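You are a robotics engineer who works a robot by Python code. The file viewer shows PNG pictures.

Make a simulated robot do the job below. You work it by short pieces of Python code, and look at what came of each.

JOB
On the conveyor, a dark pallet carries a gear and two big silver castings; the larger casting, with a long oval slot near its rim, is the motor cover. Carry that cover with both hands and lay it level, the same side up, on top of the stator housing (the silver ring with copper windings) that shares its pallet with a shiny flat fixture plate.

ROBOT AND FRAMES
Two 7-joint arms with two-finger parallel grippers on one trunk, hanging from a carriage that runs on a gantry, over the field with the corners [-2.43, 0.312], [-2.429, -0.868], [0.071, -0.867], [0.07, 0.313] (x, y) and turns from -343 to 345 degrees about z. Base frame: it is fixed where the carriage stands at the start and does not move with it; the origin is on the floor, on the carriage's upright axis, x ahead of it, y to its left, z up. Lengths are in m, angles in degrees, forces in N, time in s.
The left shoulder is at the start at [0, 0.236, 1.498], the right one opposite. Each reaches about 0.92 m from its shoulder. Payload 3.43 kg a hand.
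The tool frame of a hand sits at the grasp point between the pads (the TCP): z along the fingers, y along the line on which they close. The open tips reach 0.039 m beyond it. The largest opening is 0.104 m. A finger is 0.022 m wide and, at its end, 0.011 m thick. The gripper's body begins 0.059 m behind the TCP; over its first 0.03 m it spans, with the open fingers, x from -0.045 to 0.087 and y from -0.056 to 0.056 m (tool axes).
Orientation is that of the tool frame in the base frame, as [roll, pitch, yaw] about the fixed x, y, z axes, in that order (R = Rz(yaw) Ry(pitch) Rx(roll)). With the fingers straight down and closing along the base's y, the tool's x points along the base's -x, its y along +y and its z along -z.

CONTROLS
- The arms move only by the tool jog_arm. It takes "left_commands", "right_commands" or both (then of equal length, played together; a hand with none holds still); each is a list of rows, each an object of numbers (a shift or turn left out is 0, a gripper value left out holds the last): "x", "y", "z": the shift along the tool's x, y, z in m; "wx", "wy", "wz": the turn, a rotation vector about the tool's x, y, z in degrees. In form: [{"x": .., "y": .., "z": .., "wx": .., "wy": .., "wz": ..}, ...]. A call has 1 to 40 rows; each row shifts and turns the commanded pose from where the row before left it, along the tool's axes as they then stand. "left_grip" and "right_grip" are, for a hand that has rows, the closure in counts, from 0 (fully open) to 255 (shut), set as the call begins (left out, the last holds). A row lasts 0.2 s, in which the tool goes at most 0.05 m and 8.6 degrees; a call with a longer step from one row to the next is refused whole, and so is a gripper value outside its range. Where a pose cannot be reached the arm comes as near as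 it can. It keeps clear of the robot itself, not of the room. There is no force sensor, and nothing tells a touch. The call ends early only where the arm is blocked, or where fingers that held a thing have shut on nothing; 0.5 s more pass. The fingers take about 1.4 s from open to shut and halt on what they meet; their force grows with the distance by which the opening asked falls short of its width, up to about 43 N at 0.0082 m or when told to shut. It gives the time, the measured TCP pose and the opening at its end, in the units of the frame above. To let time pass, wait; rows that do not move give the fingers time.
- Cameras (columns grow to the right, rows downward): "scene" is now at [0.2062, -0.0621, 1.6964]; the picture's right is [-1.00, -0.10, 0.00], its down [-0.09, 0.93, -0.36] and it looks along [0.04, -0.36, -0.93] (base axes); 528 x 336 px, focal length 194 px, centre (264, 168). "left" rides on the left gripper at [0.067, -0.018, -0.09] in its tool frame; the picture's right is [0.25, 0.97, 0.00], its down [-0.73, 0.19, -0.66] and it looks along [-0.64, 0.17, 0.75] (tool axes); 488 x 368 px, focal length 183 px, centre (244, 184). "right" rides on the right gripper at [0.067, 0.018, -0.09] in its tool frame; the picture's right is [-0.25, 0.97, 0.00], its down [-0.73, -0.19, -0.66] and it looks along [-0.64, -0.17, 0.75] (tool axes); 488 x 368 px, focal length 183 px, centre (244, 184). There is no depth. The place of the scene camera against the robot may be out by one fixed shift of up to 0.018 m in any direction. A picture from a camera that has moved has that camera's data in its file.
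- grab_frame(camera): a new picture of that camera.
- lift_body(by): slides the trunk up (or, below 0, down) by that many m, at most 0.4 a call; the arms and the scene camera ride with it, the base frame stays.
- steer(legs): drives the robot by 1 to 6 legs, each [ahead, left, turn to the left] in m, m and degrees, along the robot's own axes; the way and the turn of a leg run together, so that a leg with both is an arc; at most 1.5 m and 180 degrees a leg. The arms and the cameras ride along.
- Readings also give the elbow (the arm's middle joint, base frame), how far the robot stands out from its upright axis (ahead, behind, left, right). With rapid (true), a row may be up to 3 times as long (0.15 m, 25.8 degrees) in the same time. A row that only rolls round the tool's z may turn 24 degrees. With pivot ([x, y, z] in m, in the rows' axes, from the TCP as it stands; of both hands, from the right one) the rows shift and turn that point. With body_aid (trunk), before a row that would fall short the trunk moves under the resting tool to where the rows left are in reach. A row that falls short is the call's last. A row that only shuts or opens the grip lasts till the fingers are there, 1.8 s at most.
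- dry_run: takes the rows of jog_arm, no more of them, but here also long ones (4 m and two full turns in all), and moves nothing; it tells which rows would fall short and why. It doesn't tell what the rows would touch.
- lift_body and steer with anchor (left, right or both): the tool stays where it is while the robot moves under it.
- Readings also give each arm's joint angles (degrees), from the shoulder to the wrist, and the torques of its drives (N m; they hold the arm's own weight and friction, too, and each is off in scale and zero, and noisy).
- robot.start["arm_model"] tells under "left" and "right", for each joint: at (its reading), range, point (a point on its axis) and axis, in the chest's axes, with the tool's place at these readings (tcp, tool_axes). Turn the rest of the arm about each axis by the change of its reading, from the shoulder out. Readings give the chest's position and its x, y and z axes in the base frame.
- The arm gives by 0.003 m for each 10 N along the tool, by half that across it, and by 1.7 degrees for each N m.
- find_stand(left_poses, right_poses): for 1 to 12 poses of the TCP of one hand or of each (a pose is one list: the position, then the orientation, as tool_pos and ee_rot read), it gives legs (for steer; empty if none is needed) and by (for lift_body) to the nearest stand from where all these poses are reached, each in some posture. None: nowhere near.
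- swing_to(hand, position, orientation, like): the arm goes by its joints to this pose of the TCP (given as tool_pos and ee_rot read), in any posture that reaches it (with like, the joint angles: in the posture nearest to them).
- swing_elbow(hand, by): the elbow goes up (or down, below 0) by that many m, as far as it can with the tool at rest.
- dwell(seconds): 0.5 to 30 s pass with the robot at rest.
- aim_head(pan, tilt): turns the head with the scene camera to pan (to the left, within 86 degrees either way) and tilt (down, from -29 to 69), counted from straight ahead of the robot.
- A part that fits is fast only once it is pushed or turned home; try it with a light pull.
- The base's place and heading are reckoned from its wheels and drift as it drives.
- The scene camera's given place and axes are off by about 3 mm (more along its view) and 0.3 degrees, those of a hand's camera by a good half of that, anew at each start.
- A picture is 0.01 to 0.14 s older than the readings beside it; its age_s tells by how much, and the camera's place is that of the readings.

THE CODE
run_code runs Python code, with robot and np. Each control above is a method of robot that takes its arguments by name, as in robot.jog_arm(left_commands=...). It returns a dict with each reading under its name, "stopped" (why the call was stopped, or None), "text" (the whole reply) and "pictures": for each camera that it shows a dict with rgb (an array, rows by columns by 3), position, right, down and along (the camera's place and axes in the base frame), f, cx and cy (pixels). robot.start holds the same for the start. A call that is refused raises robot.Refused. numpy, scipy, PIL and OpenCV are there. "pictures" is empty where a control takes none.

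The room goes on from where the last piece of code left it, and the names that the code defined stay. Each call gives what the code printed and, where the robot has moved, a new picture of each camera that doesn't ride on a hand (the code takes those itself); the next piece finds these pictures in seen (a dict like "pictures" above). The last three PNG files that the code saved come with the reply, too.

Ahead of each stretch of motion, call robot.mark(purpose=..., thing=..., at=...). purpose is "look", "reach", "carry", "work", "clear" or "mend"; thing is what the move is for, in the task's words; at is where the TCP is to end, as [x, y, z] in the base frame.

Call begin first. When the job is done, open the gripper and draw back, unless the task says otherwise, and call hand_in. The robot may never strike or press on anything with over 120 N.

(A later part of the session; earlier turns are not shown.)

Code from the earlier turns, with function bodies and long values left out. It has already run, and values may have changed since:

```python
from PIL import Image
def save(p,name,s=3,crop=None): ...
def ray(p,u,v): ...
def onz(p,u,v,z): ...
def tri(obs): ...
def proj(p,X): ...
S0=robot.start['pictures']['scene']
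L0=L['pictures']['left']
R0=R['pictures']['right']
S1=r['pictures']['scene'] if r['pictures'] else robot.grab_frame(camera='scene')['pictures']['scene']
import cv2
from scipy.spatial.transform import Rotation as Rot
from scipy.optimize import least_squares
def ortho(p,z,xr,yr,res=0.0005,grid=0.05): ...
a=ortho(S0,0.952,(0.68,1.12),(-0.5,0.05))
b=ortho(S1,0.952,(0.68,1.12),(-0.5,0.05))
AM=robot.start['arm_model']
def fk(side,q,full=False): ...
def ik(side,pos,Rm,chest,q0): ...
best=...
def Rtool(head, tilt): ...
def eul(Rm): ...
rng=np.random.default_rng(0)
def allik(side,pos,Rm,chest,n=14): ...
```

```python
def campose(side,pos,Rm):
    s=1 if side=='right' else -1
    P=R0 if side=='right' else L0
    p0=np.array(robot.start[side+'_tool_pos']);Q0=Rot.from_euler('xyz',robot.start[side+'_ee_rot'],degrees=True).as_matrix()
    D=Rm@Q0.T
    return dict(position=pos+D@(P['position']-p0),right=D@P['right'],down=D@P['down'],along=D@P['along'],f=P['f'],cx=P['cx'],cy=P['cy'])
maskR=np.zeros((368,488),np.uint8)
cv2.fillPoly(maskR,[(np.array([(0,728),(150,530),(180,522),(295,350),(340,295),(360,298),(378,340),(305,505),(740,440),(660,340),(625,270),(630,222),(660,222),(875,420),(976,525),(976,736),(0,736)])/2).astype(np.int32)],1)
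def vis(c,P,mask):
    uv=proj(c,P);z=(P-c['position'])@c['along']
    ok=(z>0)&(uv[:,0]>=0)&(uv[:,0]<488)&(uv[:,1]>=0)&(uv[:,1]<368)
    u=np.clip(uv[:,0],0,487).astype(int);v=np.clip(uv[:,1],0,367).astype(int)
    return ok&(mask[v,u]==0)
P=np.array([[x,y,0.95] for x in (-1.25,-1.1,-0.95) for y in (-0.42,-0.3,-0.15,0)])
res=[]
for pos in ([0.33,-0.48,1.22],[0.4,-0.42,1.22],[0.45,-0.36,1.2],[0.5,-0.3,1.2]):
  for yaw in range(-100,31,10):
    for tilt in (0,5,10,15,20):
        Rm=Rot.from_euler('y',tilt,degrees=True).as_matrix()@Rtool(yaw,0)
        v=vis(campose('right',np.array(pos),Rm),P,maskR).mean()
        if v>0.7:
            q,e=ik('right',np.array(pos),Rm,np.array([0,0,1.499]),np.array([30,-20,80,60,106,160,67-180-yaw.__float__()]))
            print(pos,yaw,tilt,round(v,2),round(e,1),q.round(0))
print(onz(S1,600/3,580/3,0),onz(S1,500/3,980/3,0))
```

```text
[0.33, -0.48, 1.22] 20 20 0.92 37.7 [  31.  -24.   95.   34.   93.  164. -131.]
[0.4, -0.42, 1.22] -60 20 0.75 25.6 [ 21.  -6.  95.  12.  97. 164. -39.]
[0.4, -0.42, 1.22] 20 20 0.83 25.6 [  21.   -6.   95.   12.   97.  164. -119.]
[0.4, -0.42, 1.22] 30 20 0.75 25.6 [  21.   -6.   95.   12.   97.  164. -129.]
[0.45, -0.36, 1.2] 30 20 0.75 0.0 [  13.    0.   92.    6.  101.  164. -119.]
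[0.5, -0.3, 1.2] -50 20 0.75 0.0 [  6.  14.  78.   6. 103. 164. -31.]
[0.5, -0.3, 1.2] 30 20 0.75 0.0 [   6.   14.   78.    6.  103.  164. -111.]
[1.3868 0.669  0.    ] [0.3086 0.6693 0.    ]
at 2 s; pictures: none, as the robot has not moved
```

```python
from scipy.spatial.transform import Slerp
state=dict(robot.start)
def upd(r):
    for k,v in r.items():
        if k not in('pictures',): state[k]=v
    return r
def pose(side): return np.array(state[side+'_tool_pos']),Rot.from_euler('xyz',state[side+'_ee_rot'],degrees=True).as_matrix()
def rows_from(poses):
    out=[]
    for (p0,Q0),(p1,Q1) in zip(poses[:-1],poses[1:]):
        d=Q0.T@(p1-p0);w=Rot.from_matrix(Q0.T@Q1).as_rotvec(degrees=True)
        out.append(dict(zip(('x','y','z','wx','wy','wz'),map(float,np.r_[d,w]))))
    return out
def ease(n,k=0.5):
    s=np.linspace(0,1,n+1);return (1-k)*s+k*(3*s**2-2*s**3)
def path_twist(side,p1,Q1,n,sign=0,k=0.5):
    # swing the finger axis straight, roll about it in the given sense
    p0,Q0=pose(side);z0,z1=Q0[:,2],Q1[:,2]
    ax=np.cross(z0,z1);an=np.arctan2(np.linalg.norm(ax),z0@z1);ax=ax/(np.linalg.norm(ax)+1e-12)
    tw=Rot.from_matrix((Rot.from_rotvec(ax*an).as_matrix()@Q0).T@Q1).as_rotvec()[2]
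    if sign and tw*sign<0: tw+=sign*2*np.pi
    return [(p0+(np.array(p1)-p0)*s,Rot.from_rotvec(ax*an*s).as_matrix()@Q0@Rot.from_rotvec([0,0,tw*s]).as_matrix()) for s in ease(n,k)]
PL=path_twist('left',[0.765,0.14,1.28],Rtool(0,45),28,+1)
PR=path_twist('right',[0.795,-0.183,1.28],Rtool(10,46),28,-1)
for side,PP in(('left',PL),('right',PR)):
    q=np.array(state[side+'_joint angles'])
    for i,(p,Q) in enumerate(PP):
        q,e=ik(side,p,Q,np.array(state['chest position']),q)
        if i%7==0: print(side,i,round(e,1),q.round(0))
rl,rr=rows_from(PL),rows_from(PR)
print(max(np.linalg.norm([r['wx'],r['wy'],r['wz']]) for r in rl+rr))
print(robot.dry_run(left_commands=rl,right_commands=rr)['text'])
```

```text
left 0 0.0 [ 14.  56.  -4.  63. 116. 152. 102.]
left 7 0.0 [ 10.  52.  -4.  68. 128. 139.  81.]
left 14 0.0 [  3.  49.  -3.  73. 141. 119.  47.]
left 21 0.0 [ -4.  49.  -4.  73. 147.  99.  10.]
left 28 0.0 [ -9.  50.  -5.  70. 149.  83. -16.]
right 0 0.0 [ 38. -39.  93.  64. 106. 164.  68.]
right 7 0.0 [ 27. -26.  82.  65. 124. 150.  55.]
right 14 0.0 [ 13.  -6.  69.  58. 146. 123.  32.]
right 21 0.0 [  3.  17.  54.  43. 160.  93.  -1.]
right 28 0.8 [ -2.  59. -13.  66. 164.  77. -30.]
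8.71379491253571
every row is in reach
at 2 s; pictures: scene
```

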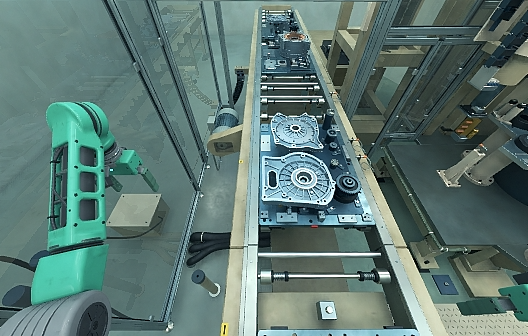

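```python
for by in (-0.17,-0.21,-0.25):
  for cz in (1.26,1.2):
    for t in (44,48):
        o=[]
        for side,pos,h in (('left',[0.865,-0.01,0.955],0),('right',[0.885,-0.325,0.968],8)):
            q,e=ik(side,np.array(pos),Rtool(h,t),np.array([0.07,by,cz]),np.array([-5,60,-8,40,155,55,-10.]))
            o.append((round(e,1),q.round(0)))
        print(by,cz,t,*o[0],*o[1])
```

```text
-0.17 1.26 44 0.0 [ -7.  52.  -4.  52. 156.  66. -10.] 4.8 [ -6.  63. -13.  48. 164.  63. -20.]
-0.17 1.26 48 0.0 [ -7.  49.  -4.  55. 157.  62.  -8.] 8.7 [ -6.  59. -13.  53. 164.  60. -18.]
-0.17 1.2 44 0.0 [ -7.  53.  -0.  55. 154.  75. -14.] 0.0 [ -5.  60.  -2.  47. 163.  71. -23.]
-0.17 1.2 48 0.0 [ -7.  49.   0.  58. 155.  71. -12.] 0.0 [ -5.  56.  -2.  51. 164.  68. -22.]
-0.21 1.26 44 0.0 [ -3.  51.  -3.  53. 159.  67. -14.] 0.0 [ -9.  62.  -7.  41. 163.  61. -16.]
-0.21 1.26 48 0.0 [ -3.  48.  -3.  57. 160.  62. -13.] 0.2 [ -9.  61. -13.  50. 164.  58. -15.]
-0.21 1.2 44 0.0 [ -3.  52.   0.  56. 156.  75. -18.] 0.0 [ -9.  62.  -3.  45. 160.  70. -19.]
-0.21 1.2 48 0.0 [ -3.  48.   0.  60. 158.  71. -16.] 0.0 [ -9.  58.  -2.  49. 161.  67. -18.]
-0.25 1.26 44 0.0 [  0.  51.  -3.  54. 162.  67. -19.] 0.0 [-12.  66.  -8.  36. 161.  58. -10.]
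-0.25 1.26 48 0.0 [  0.  47.  -3.  57. 163.  62. -17.] 0.0 [-12.  61.  -7.  42. 161.  55.  -9.]
-0.25 1.2 44 0.0 [  0.  51.   0.  56. 159.  76. -22.] 0.0 [-12.  65.  -4.  41. 158.  68. -14.]
-0.25 1.2 48 0.0 [  0.  48.   0.  60. 161.  71. -20.] 0.0 [-12.  60.  -3.  46. 159.  65. -13.]
at 2 s; pictures: none, as the robot has not moved
```

```python
robot.mark(purpose='reach',thing='motor cover',at=[0.855,-0.33,1.33])
r=upd(robot.steer(legs=[[0.066,-0.219,0]]));print(r['stopped'],r['robot x, y, heading'],r['chest position'])
S2=r['pictures'].get('scene') or robot.grab_frame(camera='scene')['pictures']['scene']
c=np.array(state['chest position'])
if not r['stopped']:
    PL=path_twist('left',c+[0.765,0.205,-0.17],Rtool(0,44),30,+1,0.4)
    PR=path_twist('right',c+[0.785,-0.11,-0.17],Rtool(8,44),30,-1,0.4)
    rl,rr=rows_from(PL),rows_from(PR)
    d=robot.dry_run(left_commands=rl,right_commands=rr)['text'];print(d)
    if 'every row' in d:
        r=upd(robot.jog_arm(left_commands=rl,right_commands=rr));print(r['text'])
def grab():
    return {k:robot.grab_frame(camera=k)['pictures'][k] for k in('scene','left','right')}
G3=grab()
save(S2,'s2.png',8,(200,130,330,235));save(G3['left'],'l3.png',2);save(G3['right'],'r3.png',2)
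```

```text
None [0.0624, -0.2153, 0.2] [0.0625, -0.2158, 1.4977]
every row is in reach
clock: 10.4
left_tool_pos: [0.8279, -0.0112, 1.3291]
left_ee_rot: [-180.0, -44.0, -0.2]
left_finger_gap: 0.1041
left_joint angles: [-3.0, 49.9, 1.4, 69.5, 150.7, 91.7, -24.9]
left_joint torques: [-0.74, 24.03, 19.04, 10.13, -0.15, -1.02, -0.29]
left_elbow: [0.3362, 0.0058, 1.3235]
right_tool_pos: [0.8486, -0.3258, 1.3264]
right_ee_rot: [-180.0, -43.9, 8.0]
right_finger_gap: 0.1044
right_joint angles: [-9.3, 44.0, 37.6, 27.1, 157.4, 76.4, -20.0]
right_joint torques: [1.24, 22.05, 17.9, 10.79, 0.08, -0.88, 0.22]
right_elbow: [0.3393, -0.4074, 1.3934]
left joints allow a turn about the tool's z of: [140.0, -190.0]
right joints allow a turn about the tool's z of: [190.0, -150.0]
trunk travel left (down, up): [-0.511, 0.129]
robot x, y, heading: [0.0625, -0.2158, 0.2]
stands out: [0.828, 0.094, 0.31, 0.317]
chest position: [0.0626, -0.2163, 1.4972]
chest axes: [[1.0, 0.0022, -0.0001], [-0.0022, 1.0, -0.0001], [0.0001, 0.0001, 1.0]]
head pan, tilt: [0.0, 50.0]
at 10 s; pictures: scene, s2.png, l3.png, r3.png
```

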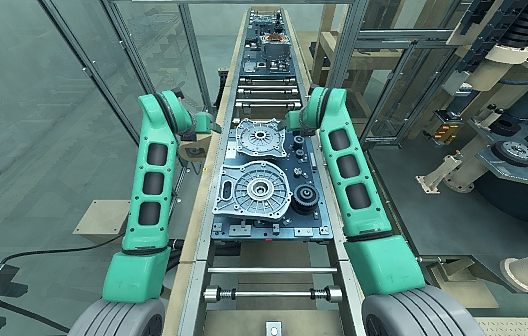

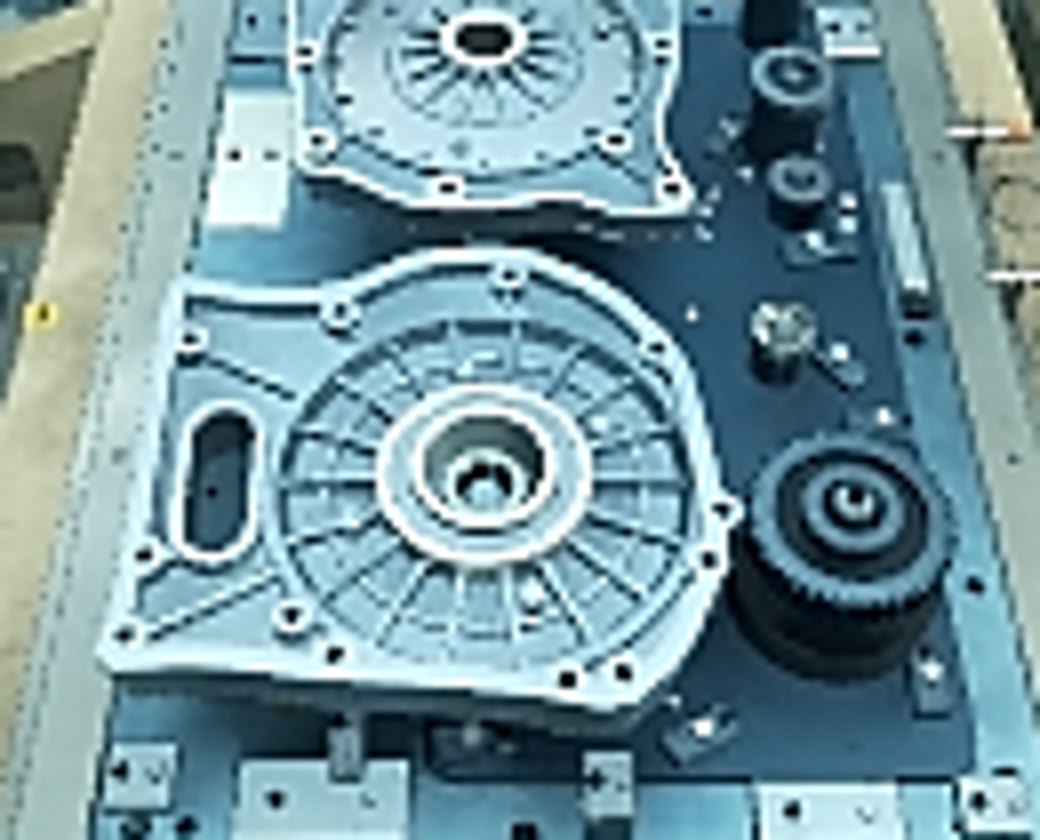

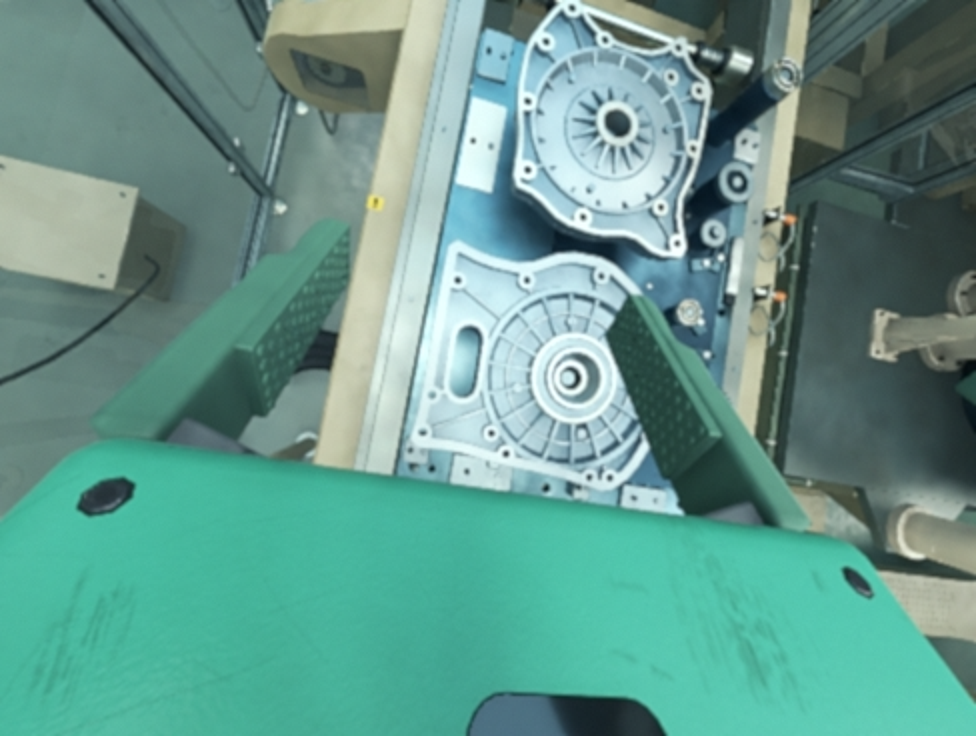

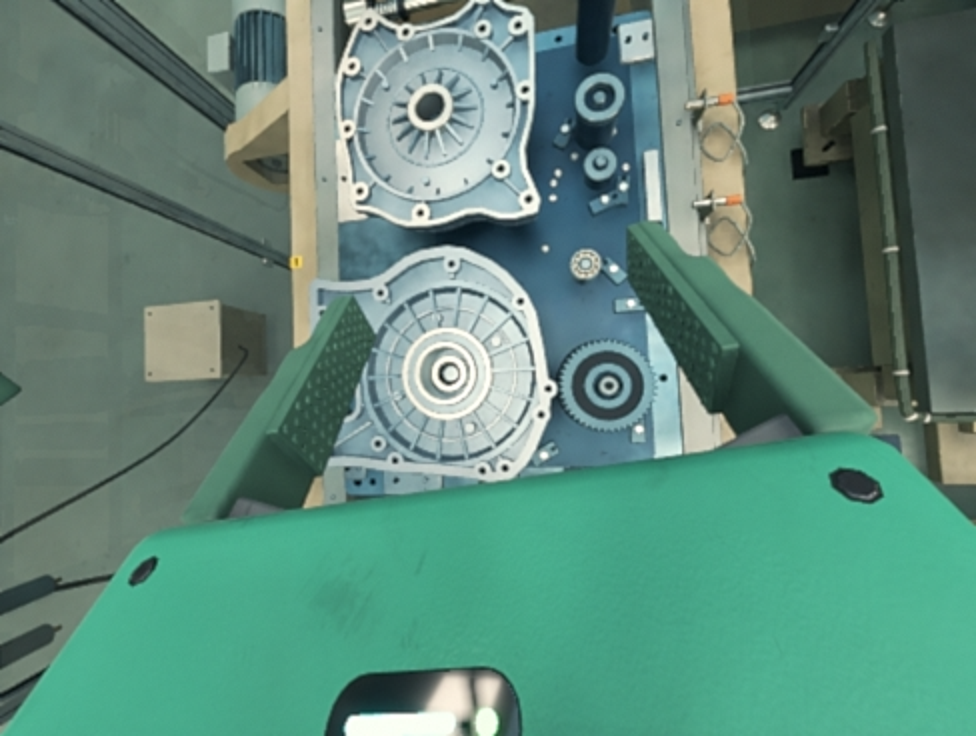

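```python
l,rr_=G3['left'],G3['right']
for n,a,b in [('far',(601,275),(452,264)),('farL',(527,280),(381,293)),('nearL',(490,433),(380,443)),('near',(506,453),(395,460)),('nr1',(589,477),(483,469)),('nr2',(609,477),(505,465)),('hub',(574,377),(447,373)),('small',(677,243),(528,199)),('bearing',(689,313),(585,264))]:
    print(n,tri([(l,a[0]/2,a[1]/2),(rr_,b[0]/2,b[1]/2)]))
print('gear',tri([(rr_,608/2,385/2),(S2,200+855/8,130+497/8)]))
print('rboss',tri([(rr_,550/2,388/2),(S2,200+723/8,130+511/8)]))
Image.fromarray(ortho(l,0.952,(0.68,1.12),(-0.5,0.05))).save('o0.png');Image.fromarray(ortho(rr_,0.952,(0.68,1.12),(-0.5,0.05))).save('o1.png')
```

```text
far (array([ 1.0105, -0.2145,  0.9472]), [0.0034322883852095634, 0.0034322883852093817])
farL (array([ 0.978 , -0.1068,  0.9473]), [0.0026351941639248364, 0.002635194163924669])
nearL (array([ 0.7598, -0.0954,  0.9414]), [0.00107539573116279, 0.00107539573116301])
near (array([ 0.7371, -0.1209,  0.9486]), [0.0013771274295858223, 0.001377127429585868])
nr1 (array([ 0.723 , -0.2467,  0.9484]), [0.0004069242509982131, 0.00040692425099813793])
nr2 (array([ 0.7278, -0.2769,  0.9486]), [2.9656793412229043e-05, 2.9656793412282236e-05])
hub (array([ 0.8571, -0.2007,  0.9455]), [0.002403845712774073, 0.002403845712773987])
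small (array([ 1.0869, -0.325 ,  0.9504]), [0.003087966208774579, 0.003087966208774435])
bearing (array([ 1.0043, -0.3995,  0.9022]), [0.001953941305418725, 0.0019539413054187917])
gear (array([ 0.8294, -0.4088,  0.9833]), [0.0010708179838919126, 0.0010708179838918087])
rboss (array([ 0.8291, -0.3383,  0.9678]), [0.003329353983815813, 0.0033293539838159312])
at 10 s; pictures: o0.png, o1.png
```

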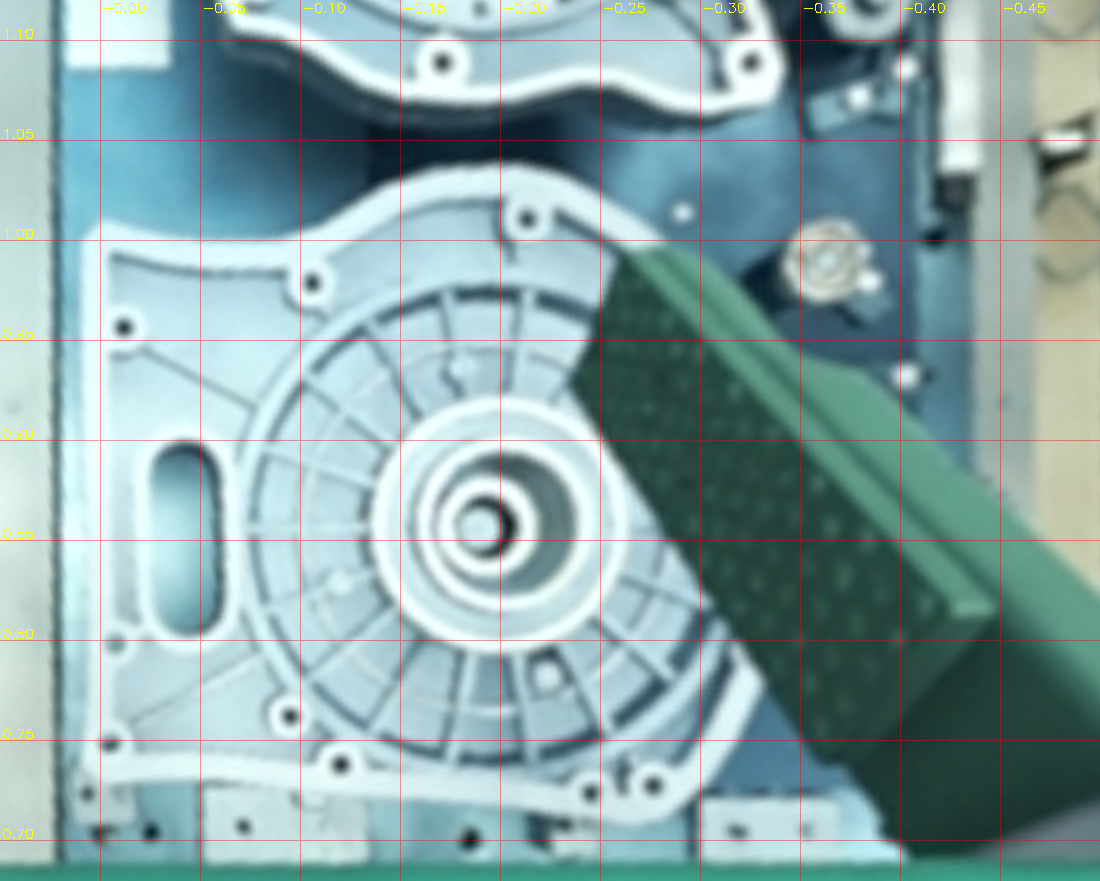

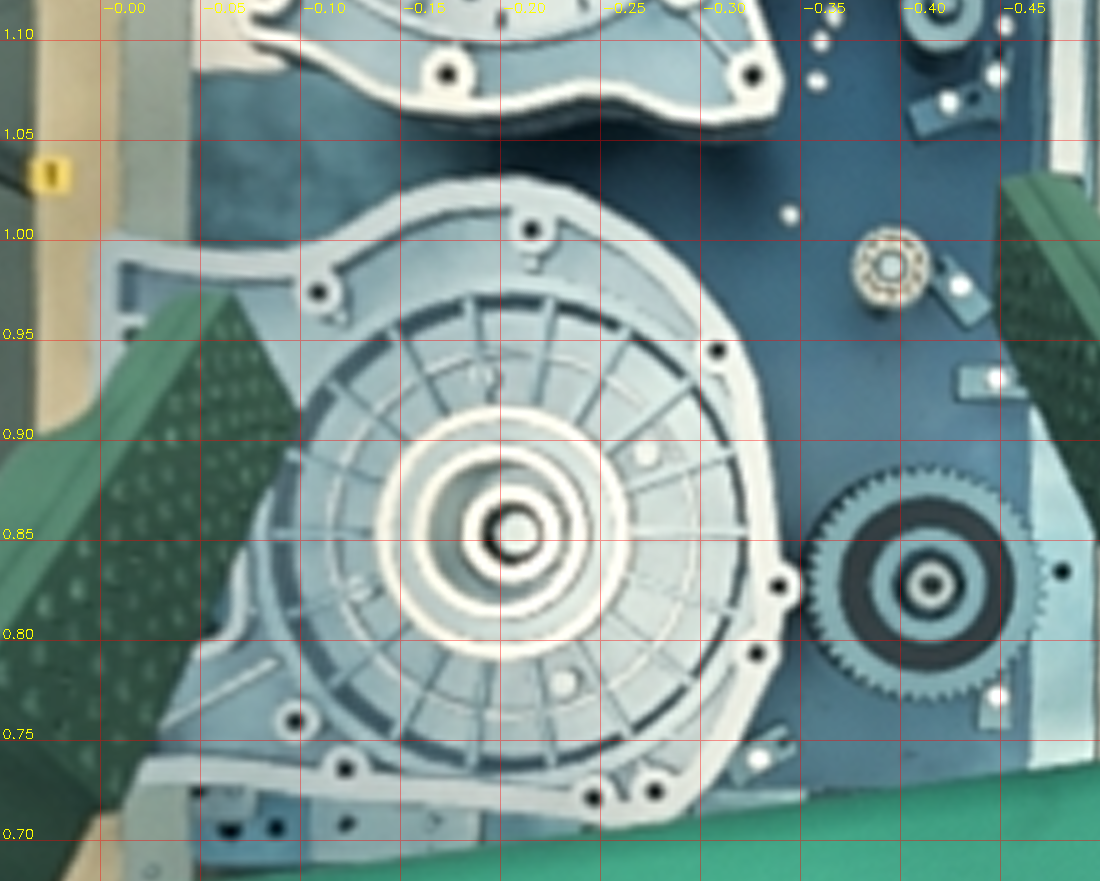

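```python
robot.mark(purpose='reach',thing='motor cover',at=[0.849,-0.326,1.042])
r=upd(robot.lift_body(by=-0.285));print(r['text'])
G4=grab()
save(G4['scene'],'s4.png',6,(170,80,370,230));save(G4['left'],'l4.png',4,(100,0,420,270));save(G4['right'],'r4.png',4,(100,0,420,270))
```

```text
clock: 14.3
left_tool_pos: [0.8271, -0.0115, 1.0449]
left_ee_rot: [-179.9, -44.1, 0.0]
left_finger_gap: 0.1041
left_joint angles: [-3.0, 51.5, -1.9, 71.5, 150.6, 91.9, -24.9]
left_joint torques: [-0.3, 22.83, 18.38, 10.53, 0.02, -1.07, -0.27]
left_elbow: [0.3352, 0.0066, 1.0369]
right_tool_pos: [0.8486, -0.3269, 1.0419]
right_ee_rot: [-179.9, -44.2, 7.8]
right_finger_gap: 0.1044
right_joint angles: [-9.3, 43.6, 39.2, 25.6, 157.6, 75.8, -19.7]
right_joint torques: [0.88, 21.82, 17.55, 10.81, 0.03, -0.91, 0.25]
right_elbow: [0.3369, -0.4067, 1.1141]
trunk travel left (down, up): [-0.226, 0.414]
robot x, y, heading: [0.0625, -0.2158, 0.2]
stands out: [0.828, 0.094, 0.31, 0.317]
chest position: [0.0643, -0.2172, 1.2137]
chest axes: [[1.0, 0.0022, 0.0001], [-0.0022, 1.0, 0.0], [-0.0001, 0.0, 1.0]]
head pan, tilt: [0.0, 50.0]
at 14 s; pictures: scene, s4.png, l4.png, r4.png
```

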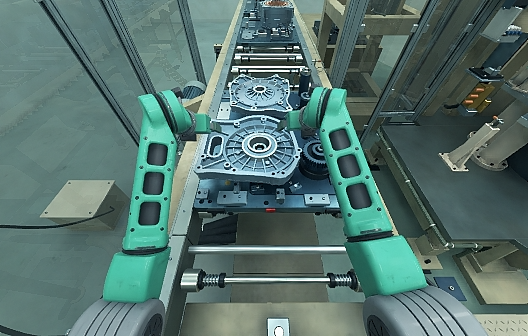

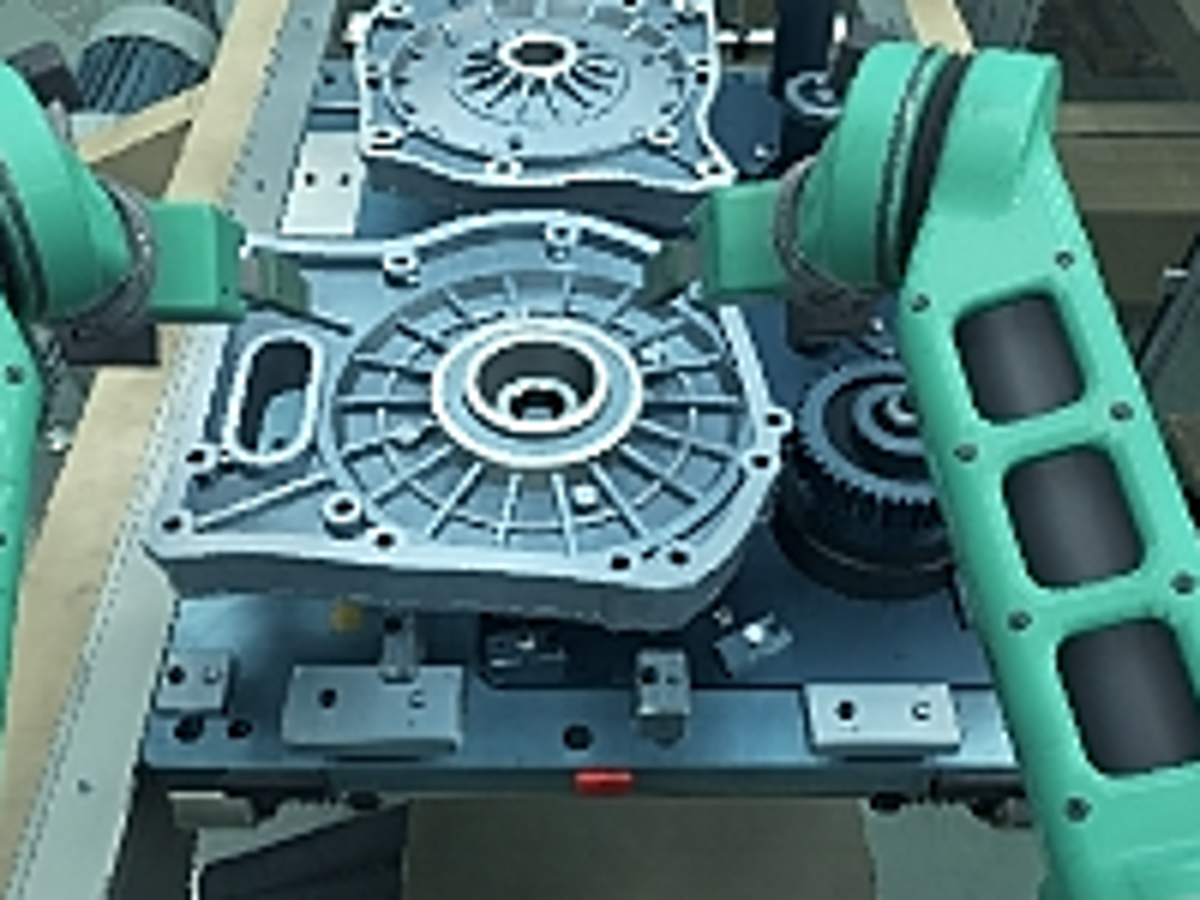

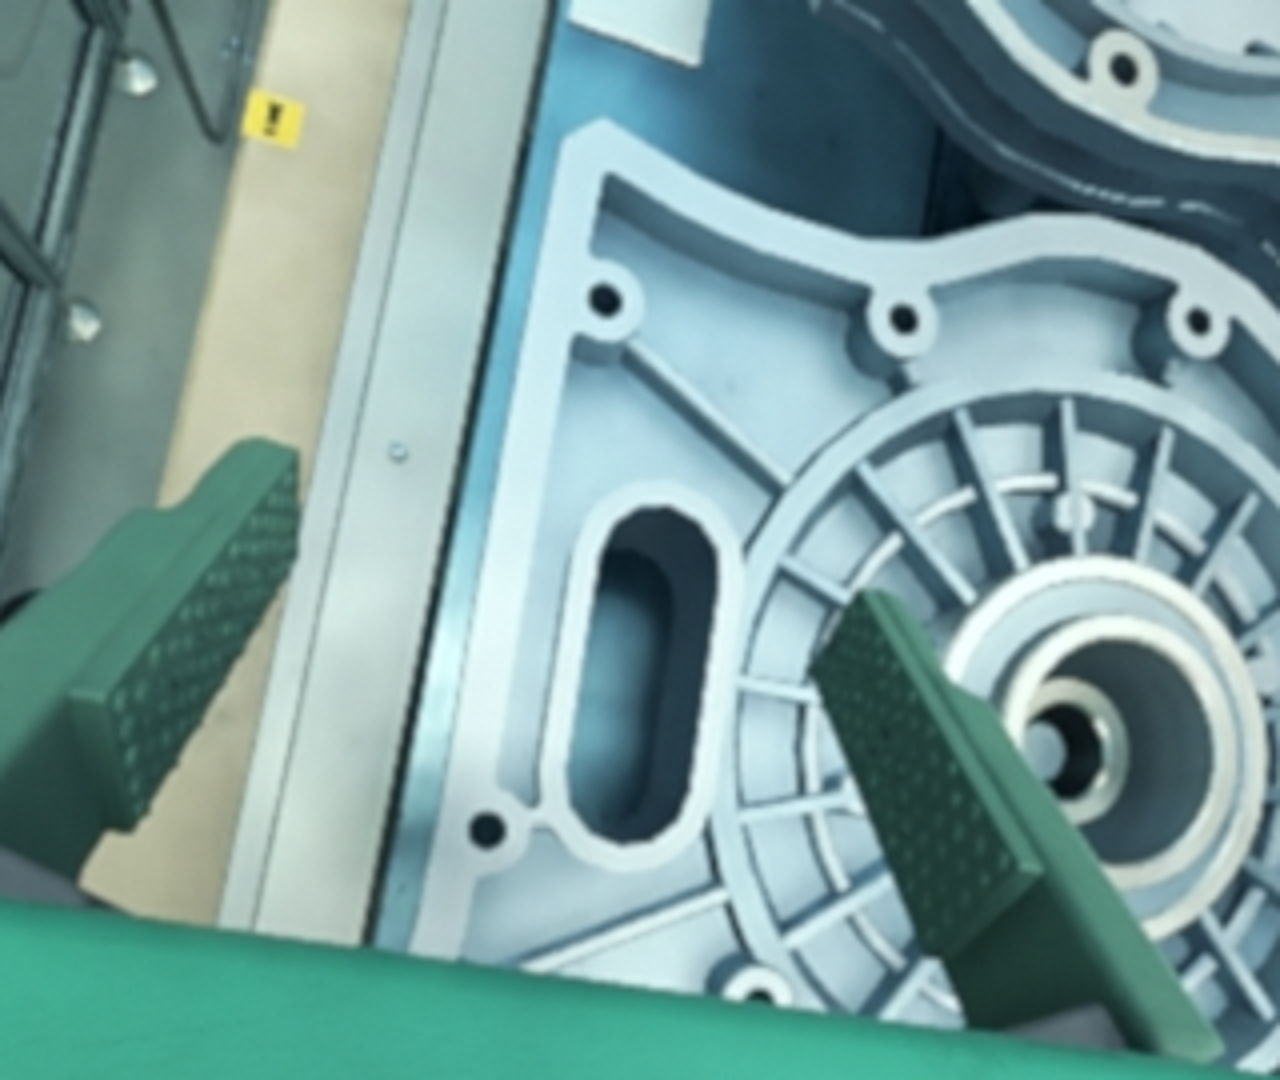

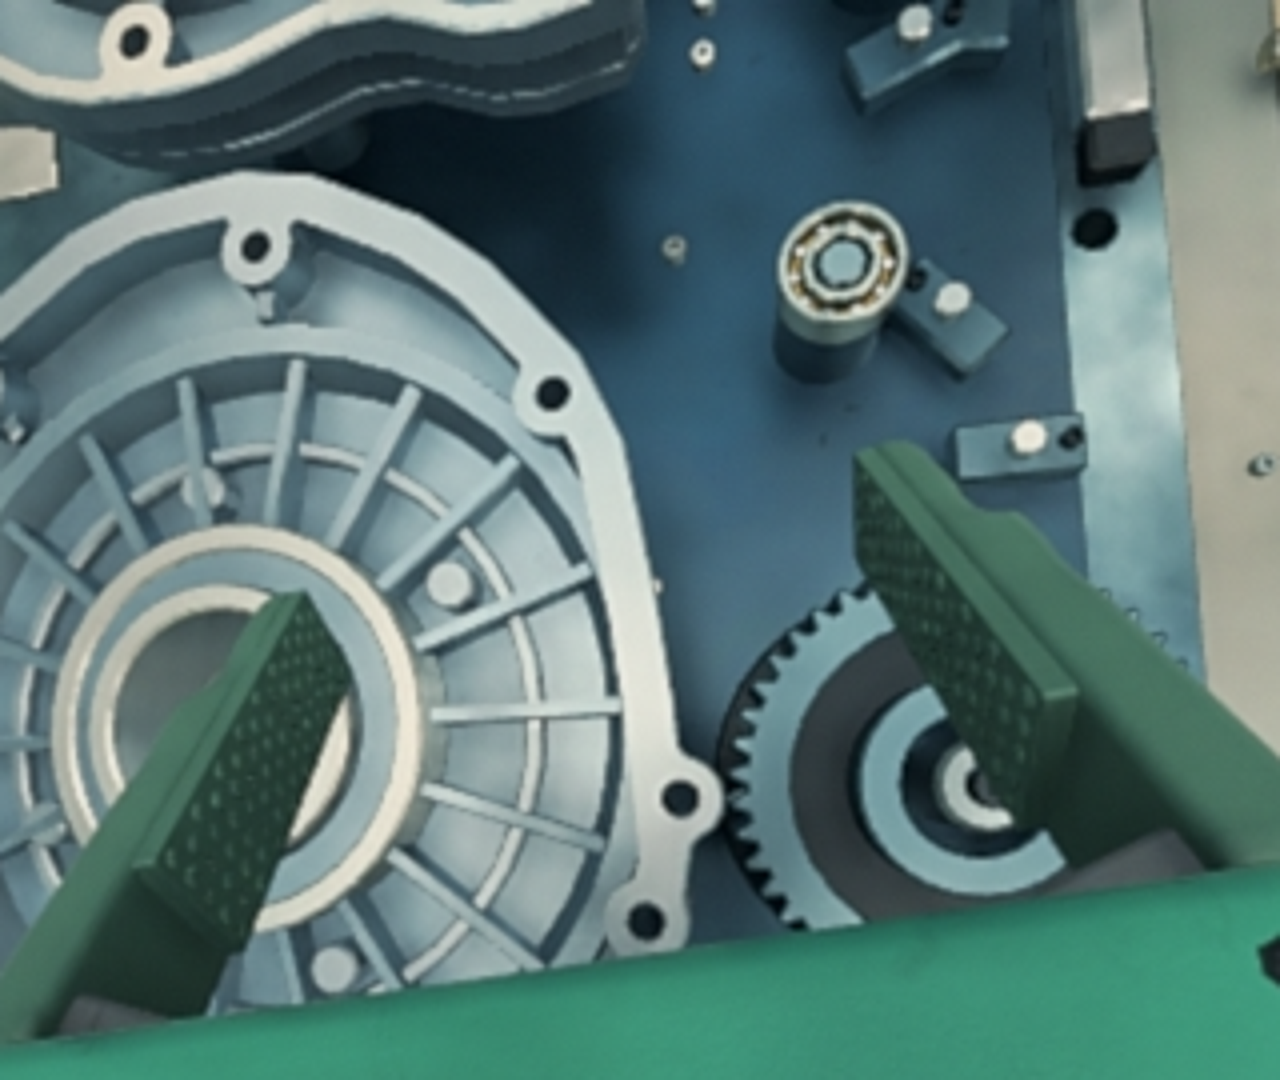

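```python
l4,r4=G4['left'],G4['right']
c4=lambda a:(100+a[0]/4,a[1]/4)
for n,a,b in [('farboss',(1198,321),(255,246)),('rib',(1067,402),(186,380)),('rib',(1166,431),(298,363)),('rib',(1251,496),(413,390)),('rib',(961,411),(86,436)),('boss',(1073,511),(202,487)),('smallboss',(1123,69),(134,41))]:
    print(n,tri([(l4,*c4(a)),(r4,*c4(b))]))
for n,a,b in [('rboss',(680,798),(550,388)),('r2',(646,920),(541,414)),('fr',(553,394),(520,300)),('far',(255,246),(452,264))]:
    print(n,tri([(r4,*c4(a)),(G3['right'],b[0]/2,b[1]/2)]),onz(r4,*c4(a),0.949))
for n,a,b in [('l1',(605,299),(458,280)),('l2',(487,830),(432,395)),('l3',(903,319),(527,280))]:
    print(n,tri([(l4,*c4(a)),(G3['left'],b[0]/2,b[1]/2)]),onz(l4,*c4(a),0.949))
def sweep(pa,pb,xr,yr,zs):
    o=[]
    for z in zs:
        a=ortho(pa,z,xr,yr,0.001,0).mean(2);b=ortho(pb,z,xr,yr,0.001,0).mean(2)
        a=cv2.GaussianBlur(a,(0,0),1.2)-cv2.GaussianBlur(a,(0,0),5);b=cv2.GaussianBlur(b,(0,0),1.2)-cv2.GaussianBlur(b,(0,0),5)
        o.append(np.corrcoef(a.ravel(),b.ravel())[0,1])
    i=int(np.argmax(o));return round(zs[i],4),round(o[i],2)
print('gear',sweep(r4,G3['right'],(0.8,0.89),(-0.405,-0.352),np.arange(0.9,1,0.002)))
Image.fromarray(ortho(l4,0.949,(0.76,1.0),(-0.36,0.04),0.0003,0.02)).save('o0.png');Image.fromarray(ortho(r4,0.949,(0.78,1.0),(-0.45,-0.17),0.00025,0.02)).save('o1.png');save(l4,'l4.png',6,(300,30,488,270))
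```

```text
farboss (array([ 1.0078, -0.2129,  0.951 ]), [0.0015169400772328805, 0.0015169400772329937])
rib (array([ 0.9754, -0.178 ,  0.9387]), [0.001193758176947568, 0.0011937581769470918])
rib (array([ 0.9758, -0.2193,  0.9385]), [0.0015419244180017448, 0.0015419244180017561])
rib (array([ 0.9614, -0.2588,  0.9383]), [0.001755140919240704, 0.0017551409192406117])
rib (array([ 0.9611, -0.1385,  0.9386]), [0.0012048888313271847, 0.001204888831327419])
boss (array([ 0.9368, -0.1847,  0.9407]), [0.0011196926741379976, 0.0011196926741380742])
smallboss (array([ 1.0861, -0.1704,  0.9507]), [0.0016396461916119006, 0.0016396461916116623])
rboss (array([ 0.8305, -0.3415,  1.041 ]), [0.001094572564001936, 0.0010945725640020474]) [ 0.8271 -0.3372  0.949 ]
r2 (array([ 0.7954, -0.3276,  0.959 ]), [0.0007501615060384986, 0.0007501615060382073]) [ 0.7936 -0.326   0.949 ]
fr (array([ 0.9481, -0.3067,  0.9458]), [0.0007966226116850385, 0.000796622611685104]) [ 0.9461 -0.3066  0.949 ]
far (array([ 1.004 , -0.2162,  0.9539]), [0.0008943005072439917, 0.0008943005072440108]) [ 1.0075 -0.2123  0.949 ]
l1 (array([ 0.9581, -0.012 ,  0.9473]), [2.6552003009190058e-05, 2.655200300922938e-05]) [ 0.9569 -0.0118  0.949 ]
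l2 (array([ 0.7986, -0.0065,  0.9632]), [0.00039818634712881953, 0.0003981863471287761]) [ 0.7972 -0.0072  0.949 ]
l3 (array([ 0.9802, -0.1069,  0.9483]), [0.000365388021540828, 0.00036538802154090433]) [ 0.9794 -0.1068  0.949 ]
gear (np.float64(0.936), np.float64(0.84))
at 14 s; pictures: o0.png, o1.png, l4.png
```

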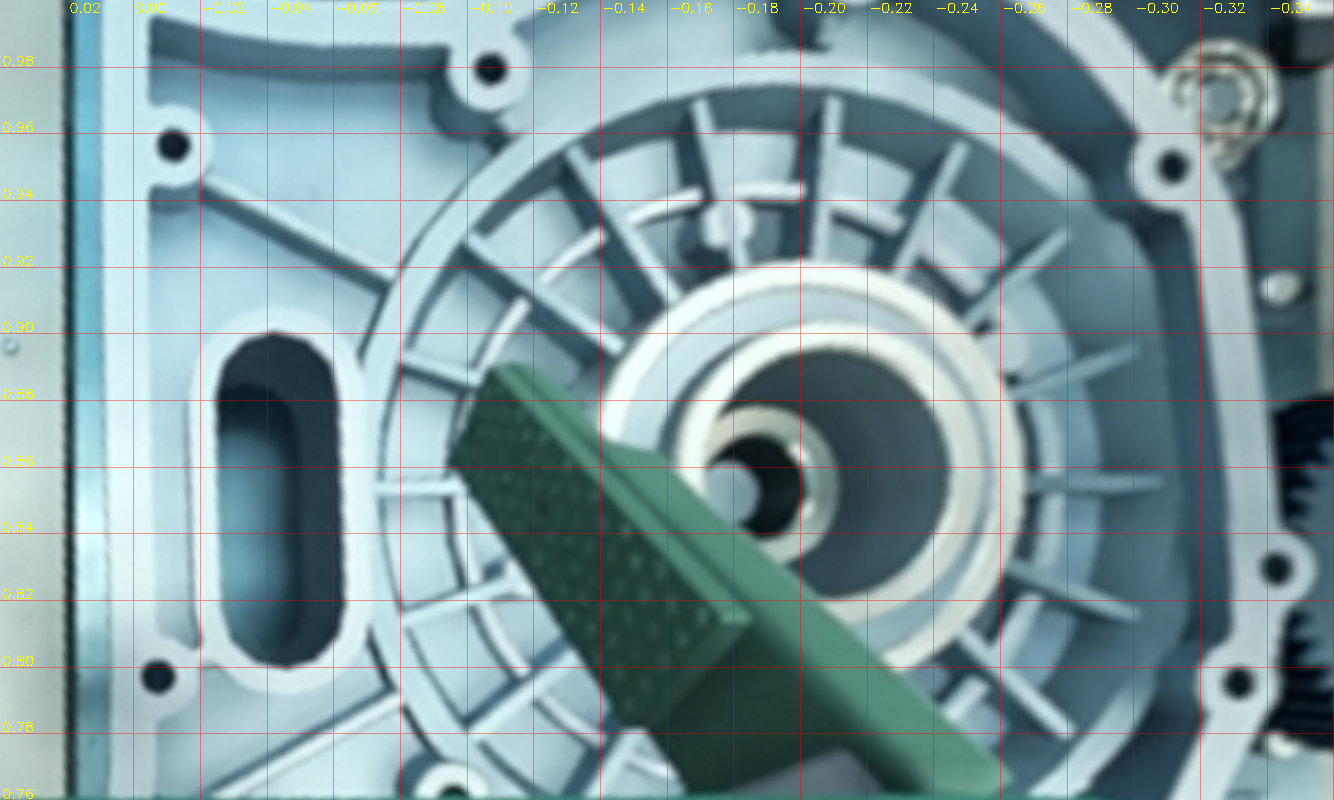

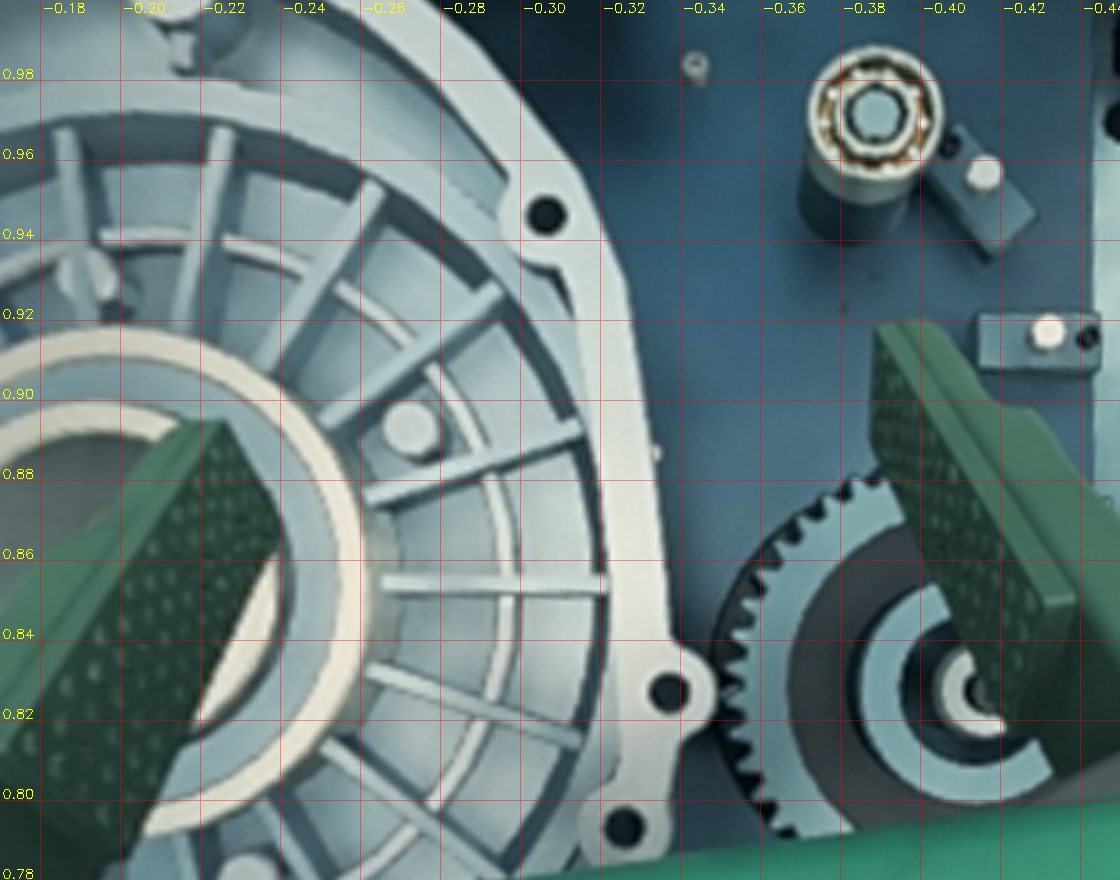

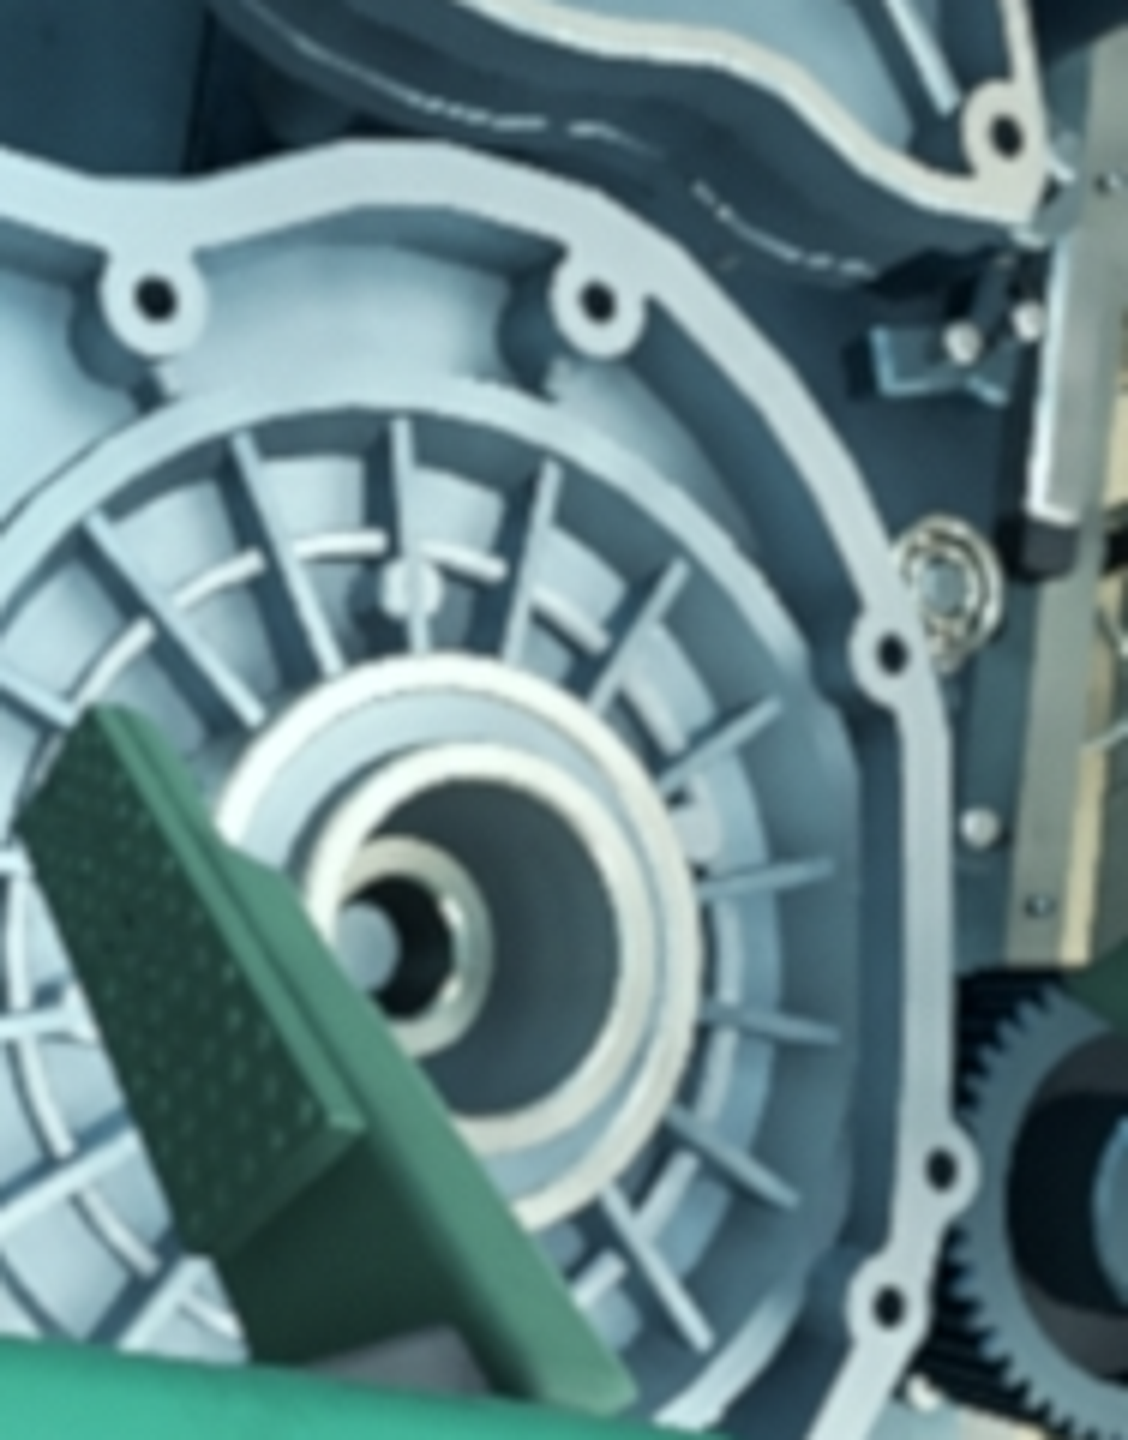

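```python
def curve(side,pts,Q1,n,k=0.5):
    # Bezier from the present pose through control points
    p0,Q0=pose(side);C=[p0]+[np.array(p,float) for p in pts]
    sl=Slerp([0,1],Rot.from_matrix([Q0,Q0 if Q1 is None else Q1]));out=[]
    for s in ease(n,k):
        B=list(C)
        while len(B)>1: B=[(1-s)*a+s*b for a,b in zip(B[:-1],B[1:])]
        out.append((B[0],sl(min(1,s)).as_matrix()))
    return out
def show(r):
    for k in('stopped','clock','left_tool_pos','left_ee_rot','left_finger_gap','left_joint angles','left_joint torques','right_tool_pos','right_ee_rot','right_finger_gap','right_joint angles','right_joint torques','left_elbow','right_elbow','robot x, y, heading','chest position'): print(k,r.get(k))
QL=Rtool(0.5,44);QR=Rtool(10,44)
gL=np.array([0.849,-0.0093,0.955]);gR=np.array([0.8622,-0.2473,0.938])-QR@np.array([-0.011,0,0.039]);print(gR)
rl=rows_from(curve('left',[[*gL[:2],1.035],[*gL[:2],1.0]],QL,8));rr=rows_from(curve('right',[[*gR[:2],1.04],[*gR[:2],1.003]],QR,8))
d=robot.dry_run(left_commands=rl,right_commands=rr)['text'];print(d)
if 'every row' in d:
    robot.mark(purpose='reach',thing='motor cover',at=gR.tolist())
    r=upd(robot.jog_arm(left_commands=rl,right_commands=rr,left_grip=128,right_grip=130));show(r)
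G5=grab()
def overlay(p,segs,name,s=4,crop=(100,0,420,270)):
    im=np.array(Image.fromarray(np.asarray(p['rgb']).astype(np.uint8)).crop(crop).resize(((crop[2]-crop[0])*s,(crop[3]-crop[1])*s),Image.BICUBIC))
    for P,col in segs:
        uv=((proj(p,np.array(P))-crop[:2])*s).round().astype(np.int32)
        cv2.polylines(im,[uv],False,col,1,cv2.LINE_AA)
    Image.fromarray(im).save(name)
def tips(p,Q,g):
    return [[p+Q@np.array([x,s*(g/2+y),0.039]) for x,y in((-.011,0),(.011,0),(.011,.011),(-.011,.011),(-.011,0))] for s in(1,-1)]
for side,g,Q in(('left',gL,QL),('right',gR,QR)):
    gap=state[side+'_finger_gap']
    overlay(G5[side],[(t,(255,255,0)) for t in tips(*pose(side),gap)]+[(t,(255,0,0)) for t in tips(g,Q,gap)],side+'5.png')
```

```text
[ 0.8433 -0.2506  0.9737]
every row is in reach
stopped None
clock 16.3
left_tool_pos [0.8483, -0.0097, 0.9981]
left_ee_rot [179.9, -43.8, 0.5]
left_finger_gap 0.0511
left_joint angles [-2.8, 53.9, -5.0, 64.1, 154.2, 81.9, -20.4]
left_joint torques [-0.5, 24.6, 19.2, 11.02, 0.0, -1.03, -0.27]
right_tool_pos [0.8442, -0.251, 1.003]
right_ee_rot [-179.9, -43.6, 9.7]
right_finger_gap 0.0505
right_joint angles [-15.5, 46.9, 32.3, 23.9, 156.0, 70.1, -12.7]
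right_joint torques [0.86, 22.72, 17.72, 10.76, -0.05, -0.93, 0.22]
left_elbow [0.3391, 0.0063, 1.0408]
right_elbow [0.3377, -0.3751, 1.1058]
robot x, y, heading [0.0625, -0.2158, 0.2]
chest position [0.0641, -0.2172, 1.2138]
at 16 s; pictures: scene, left5.png, right5.png
```

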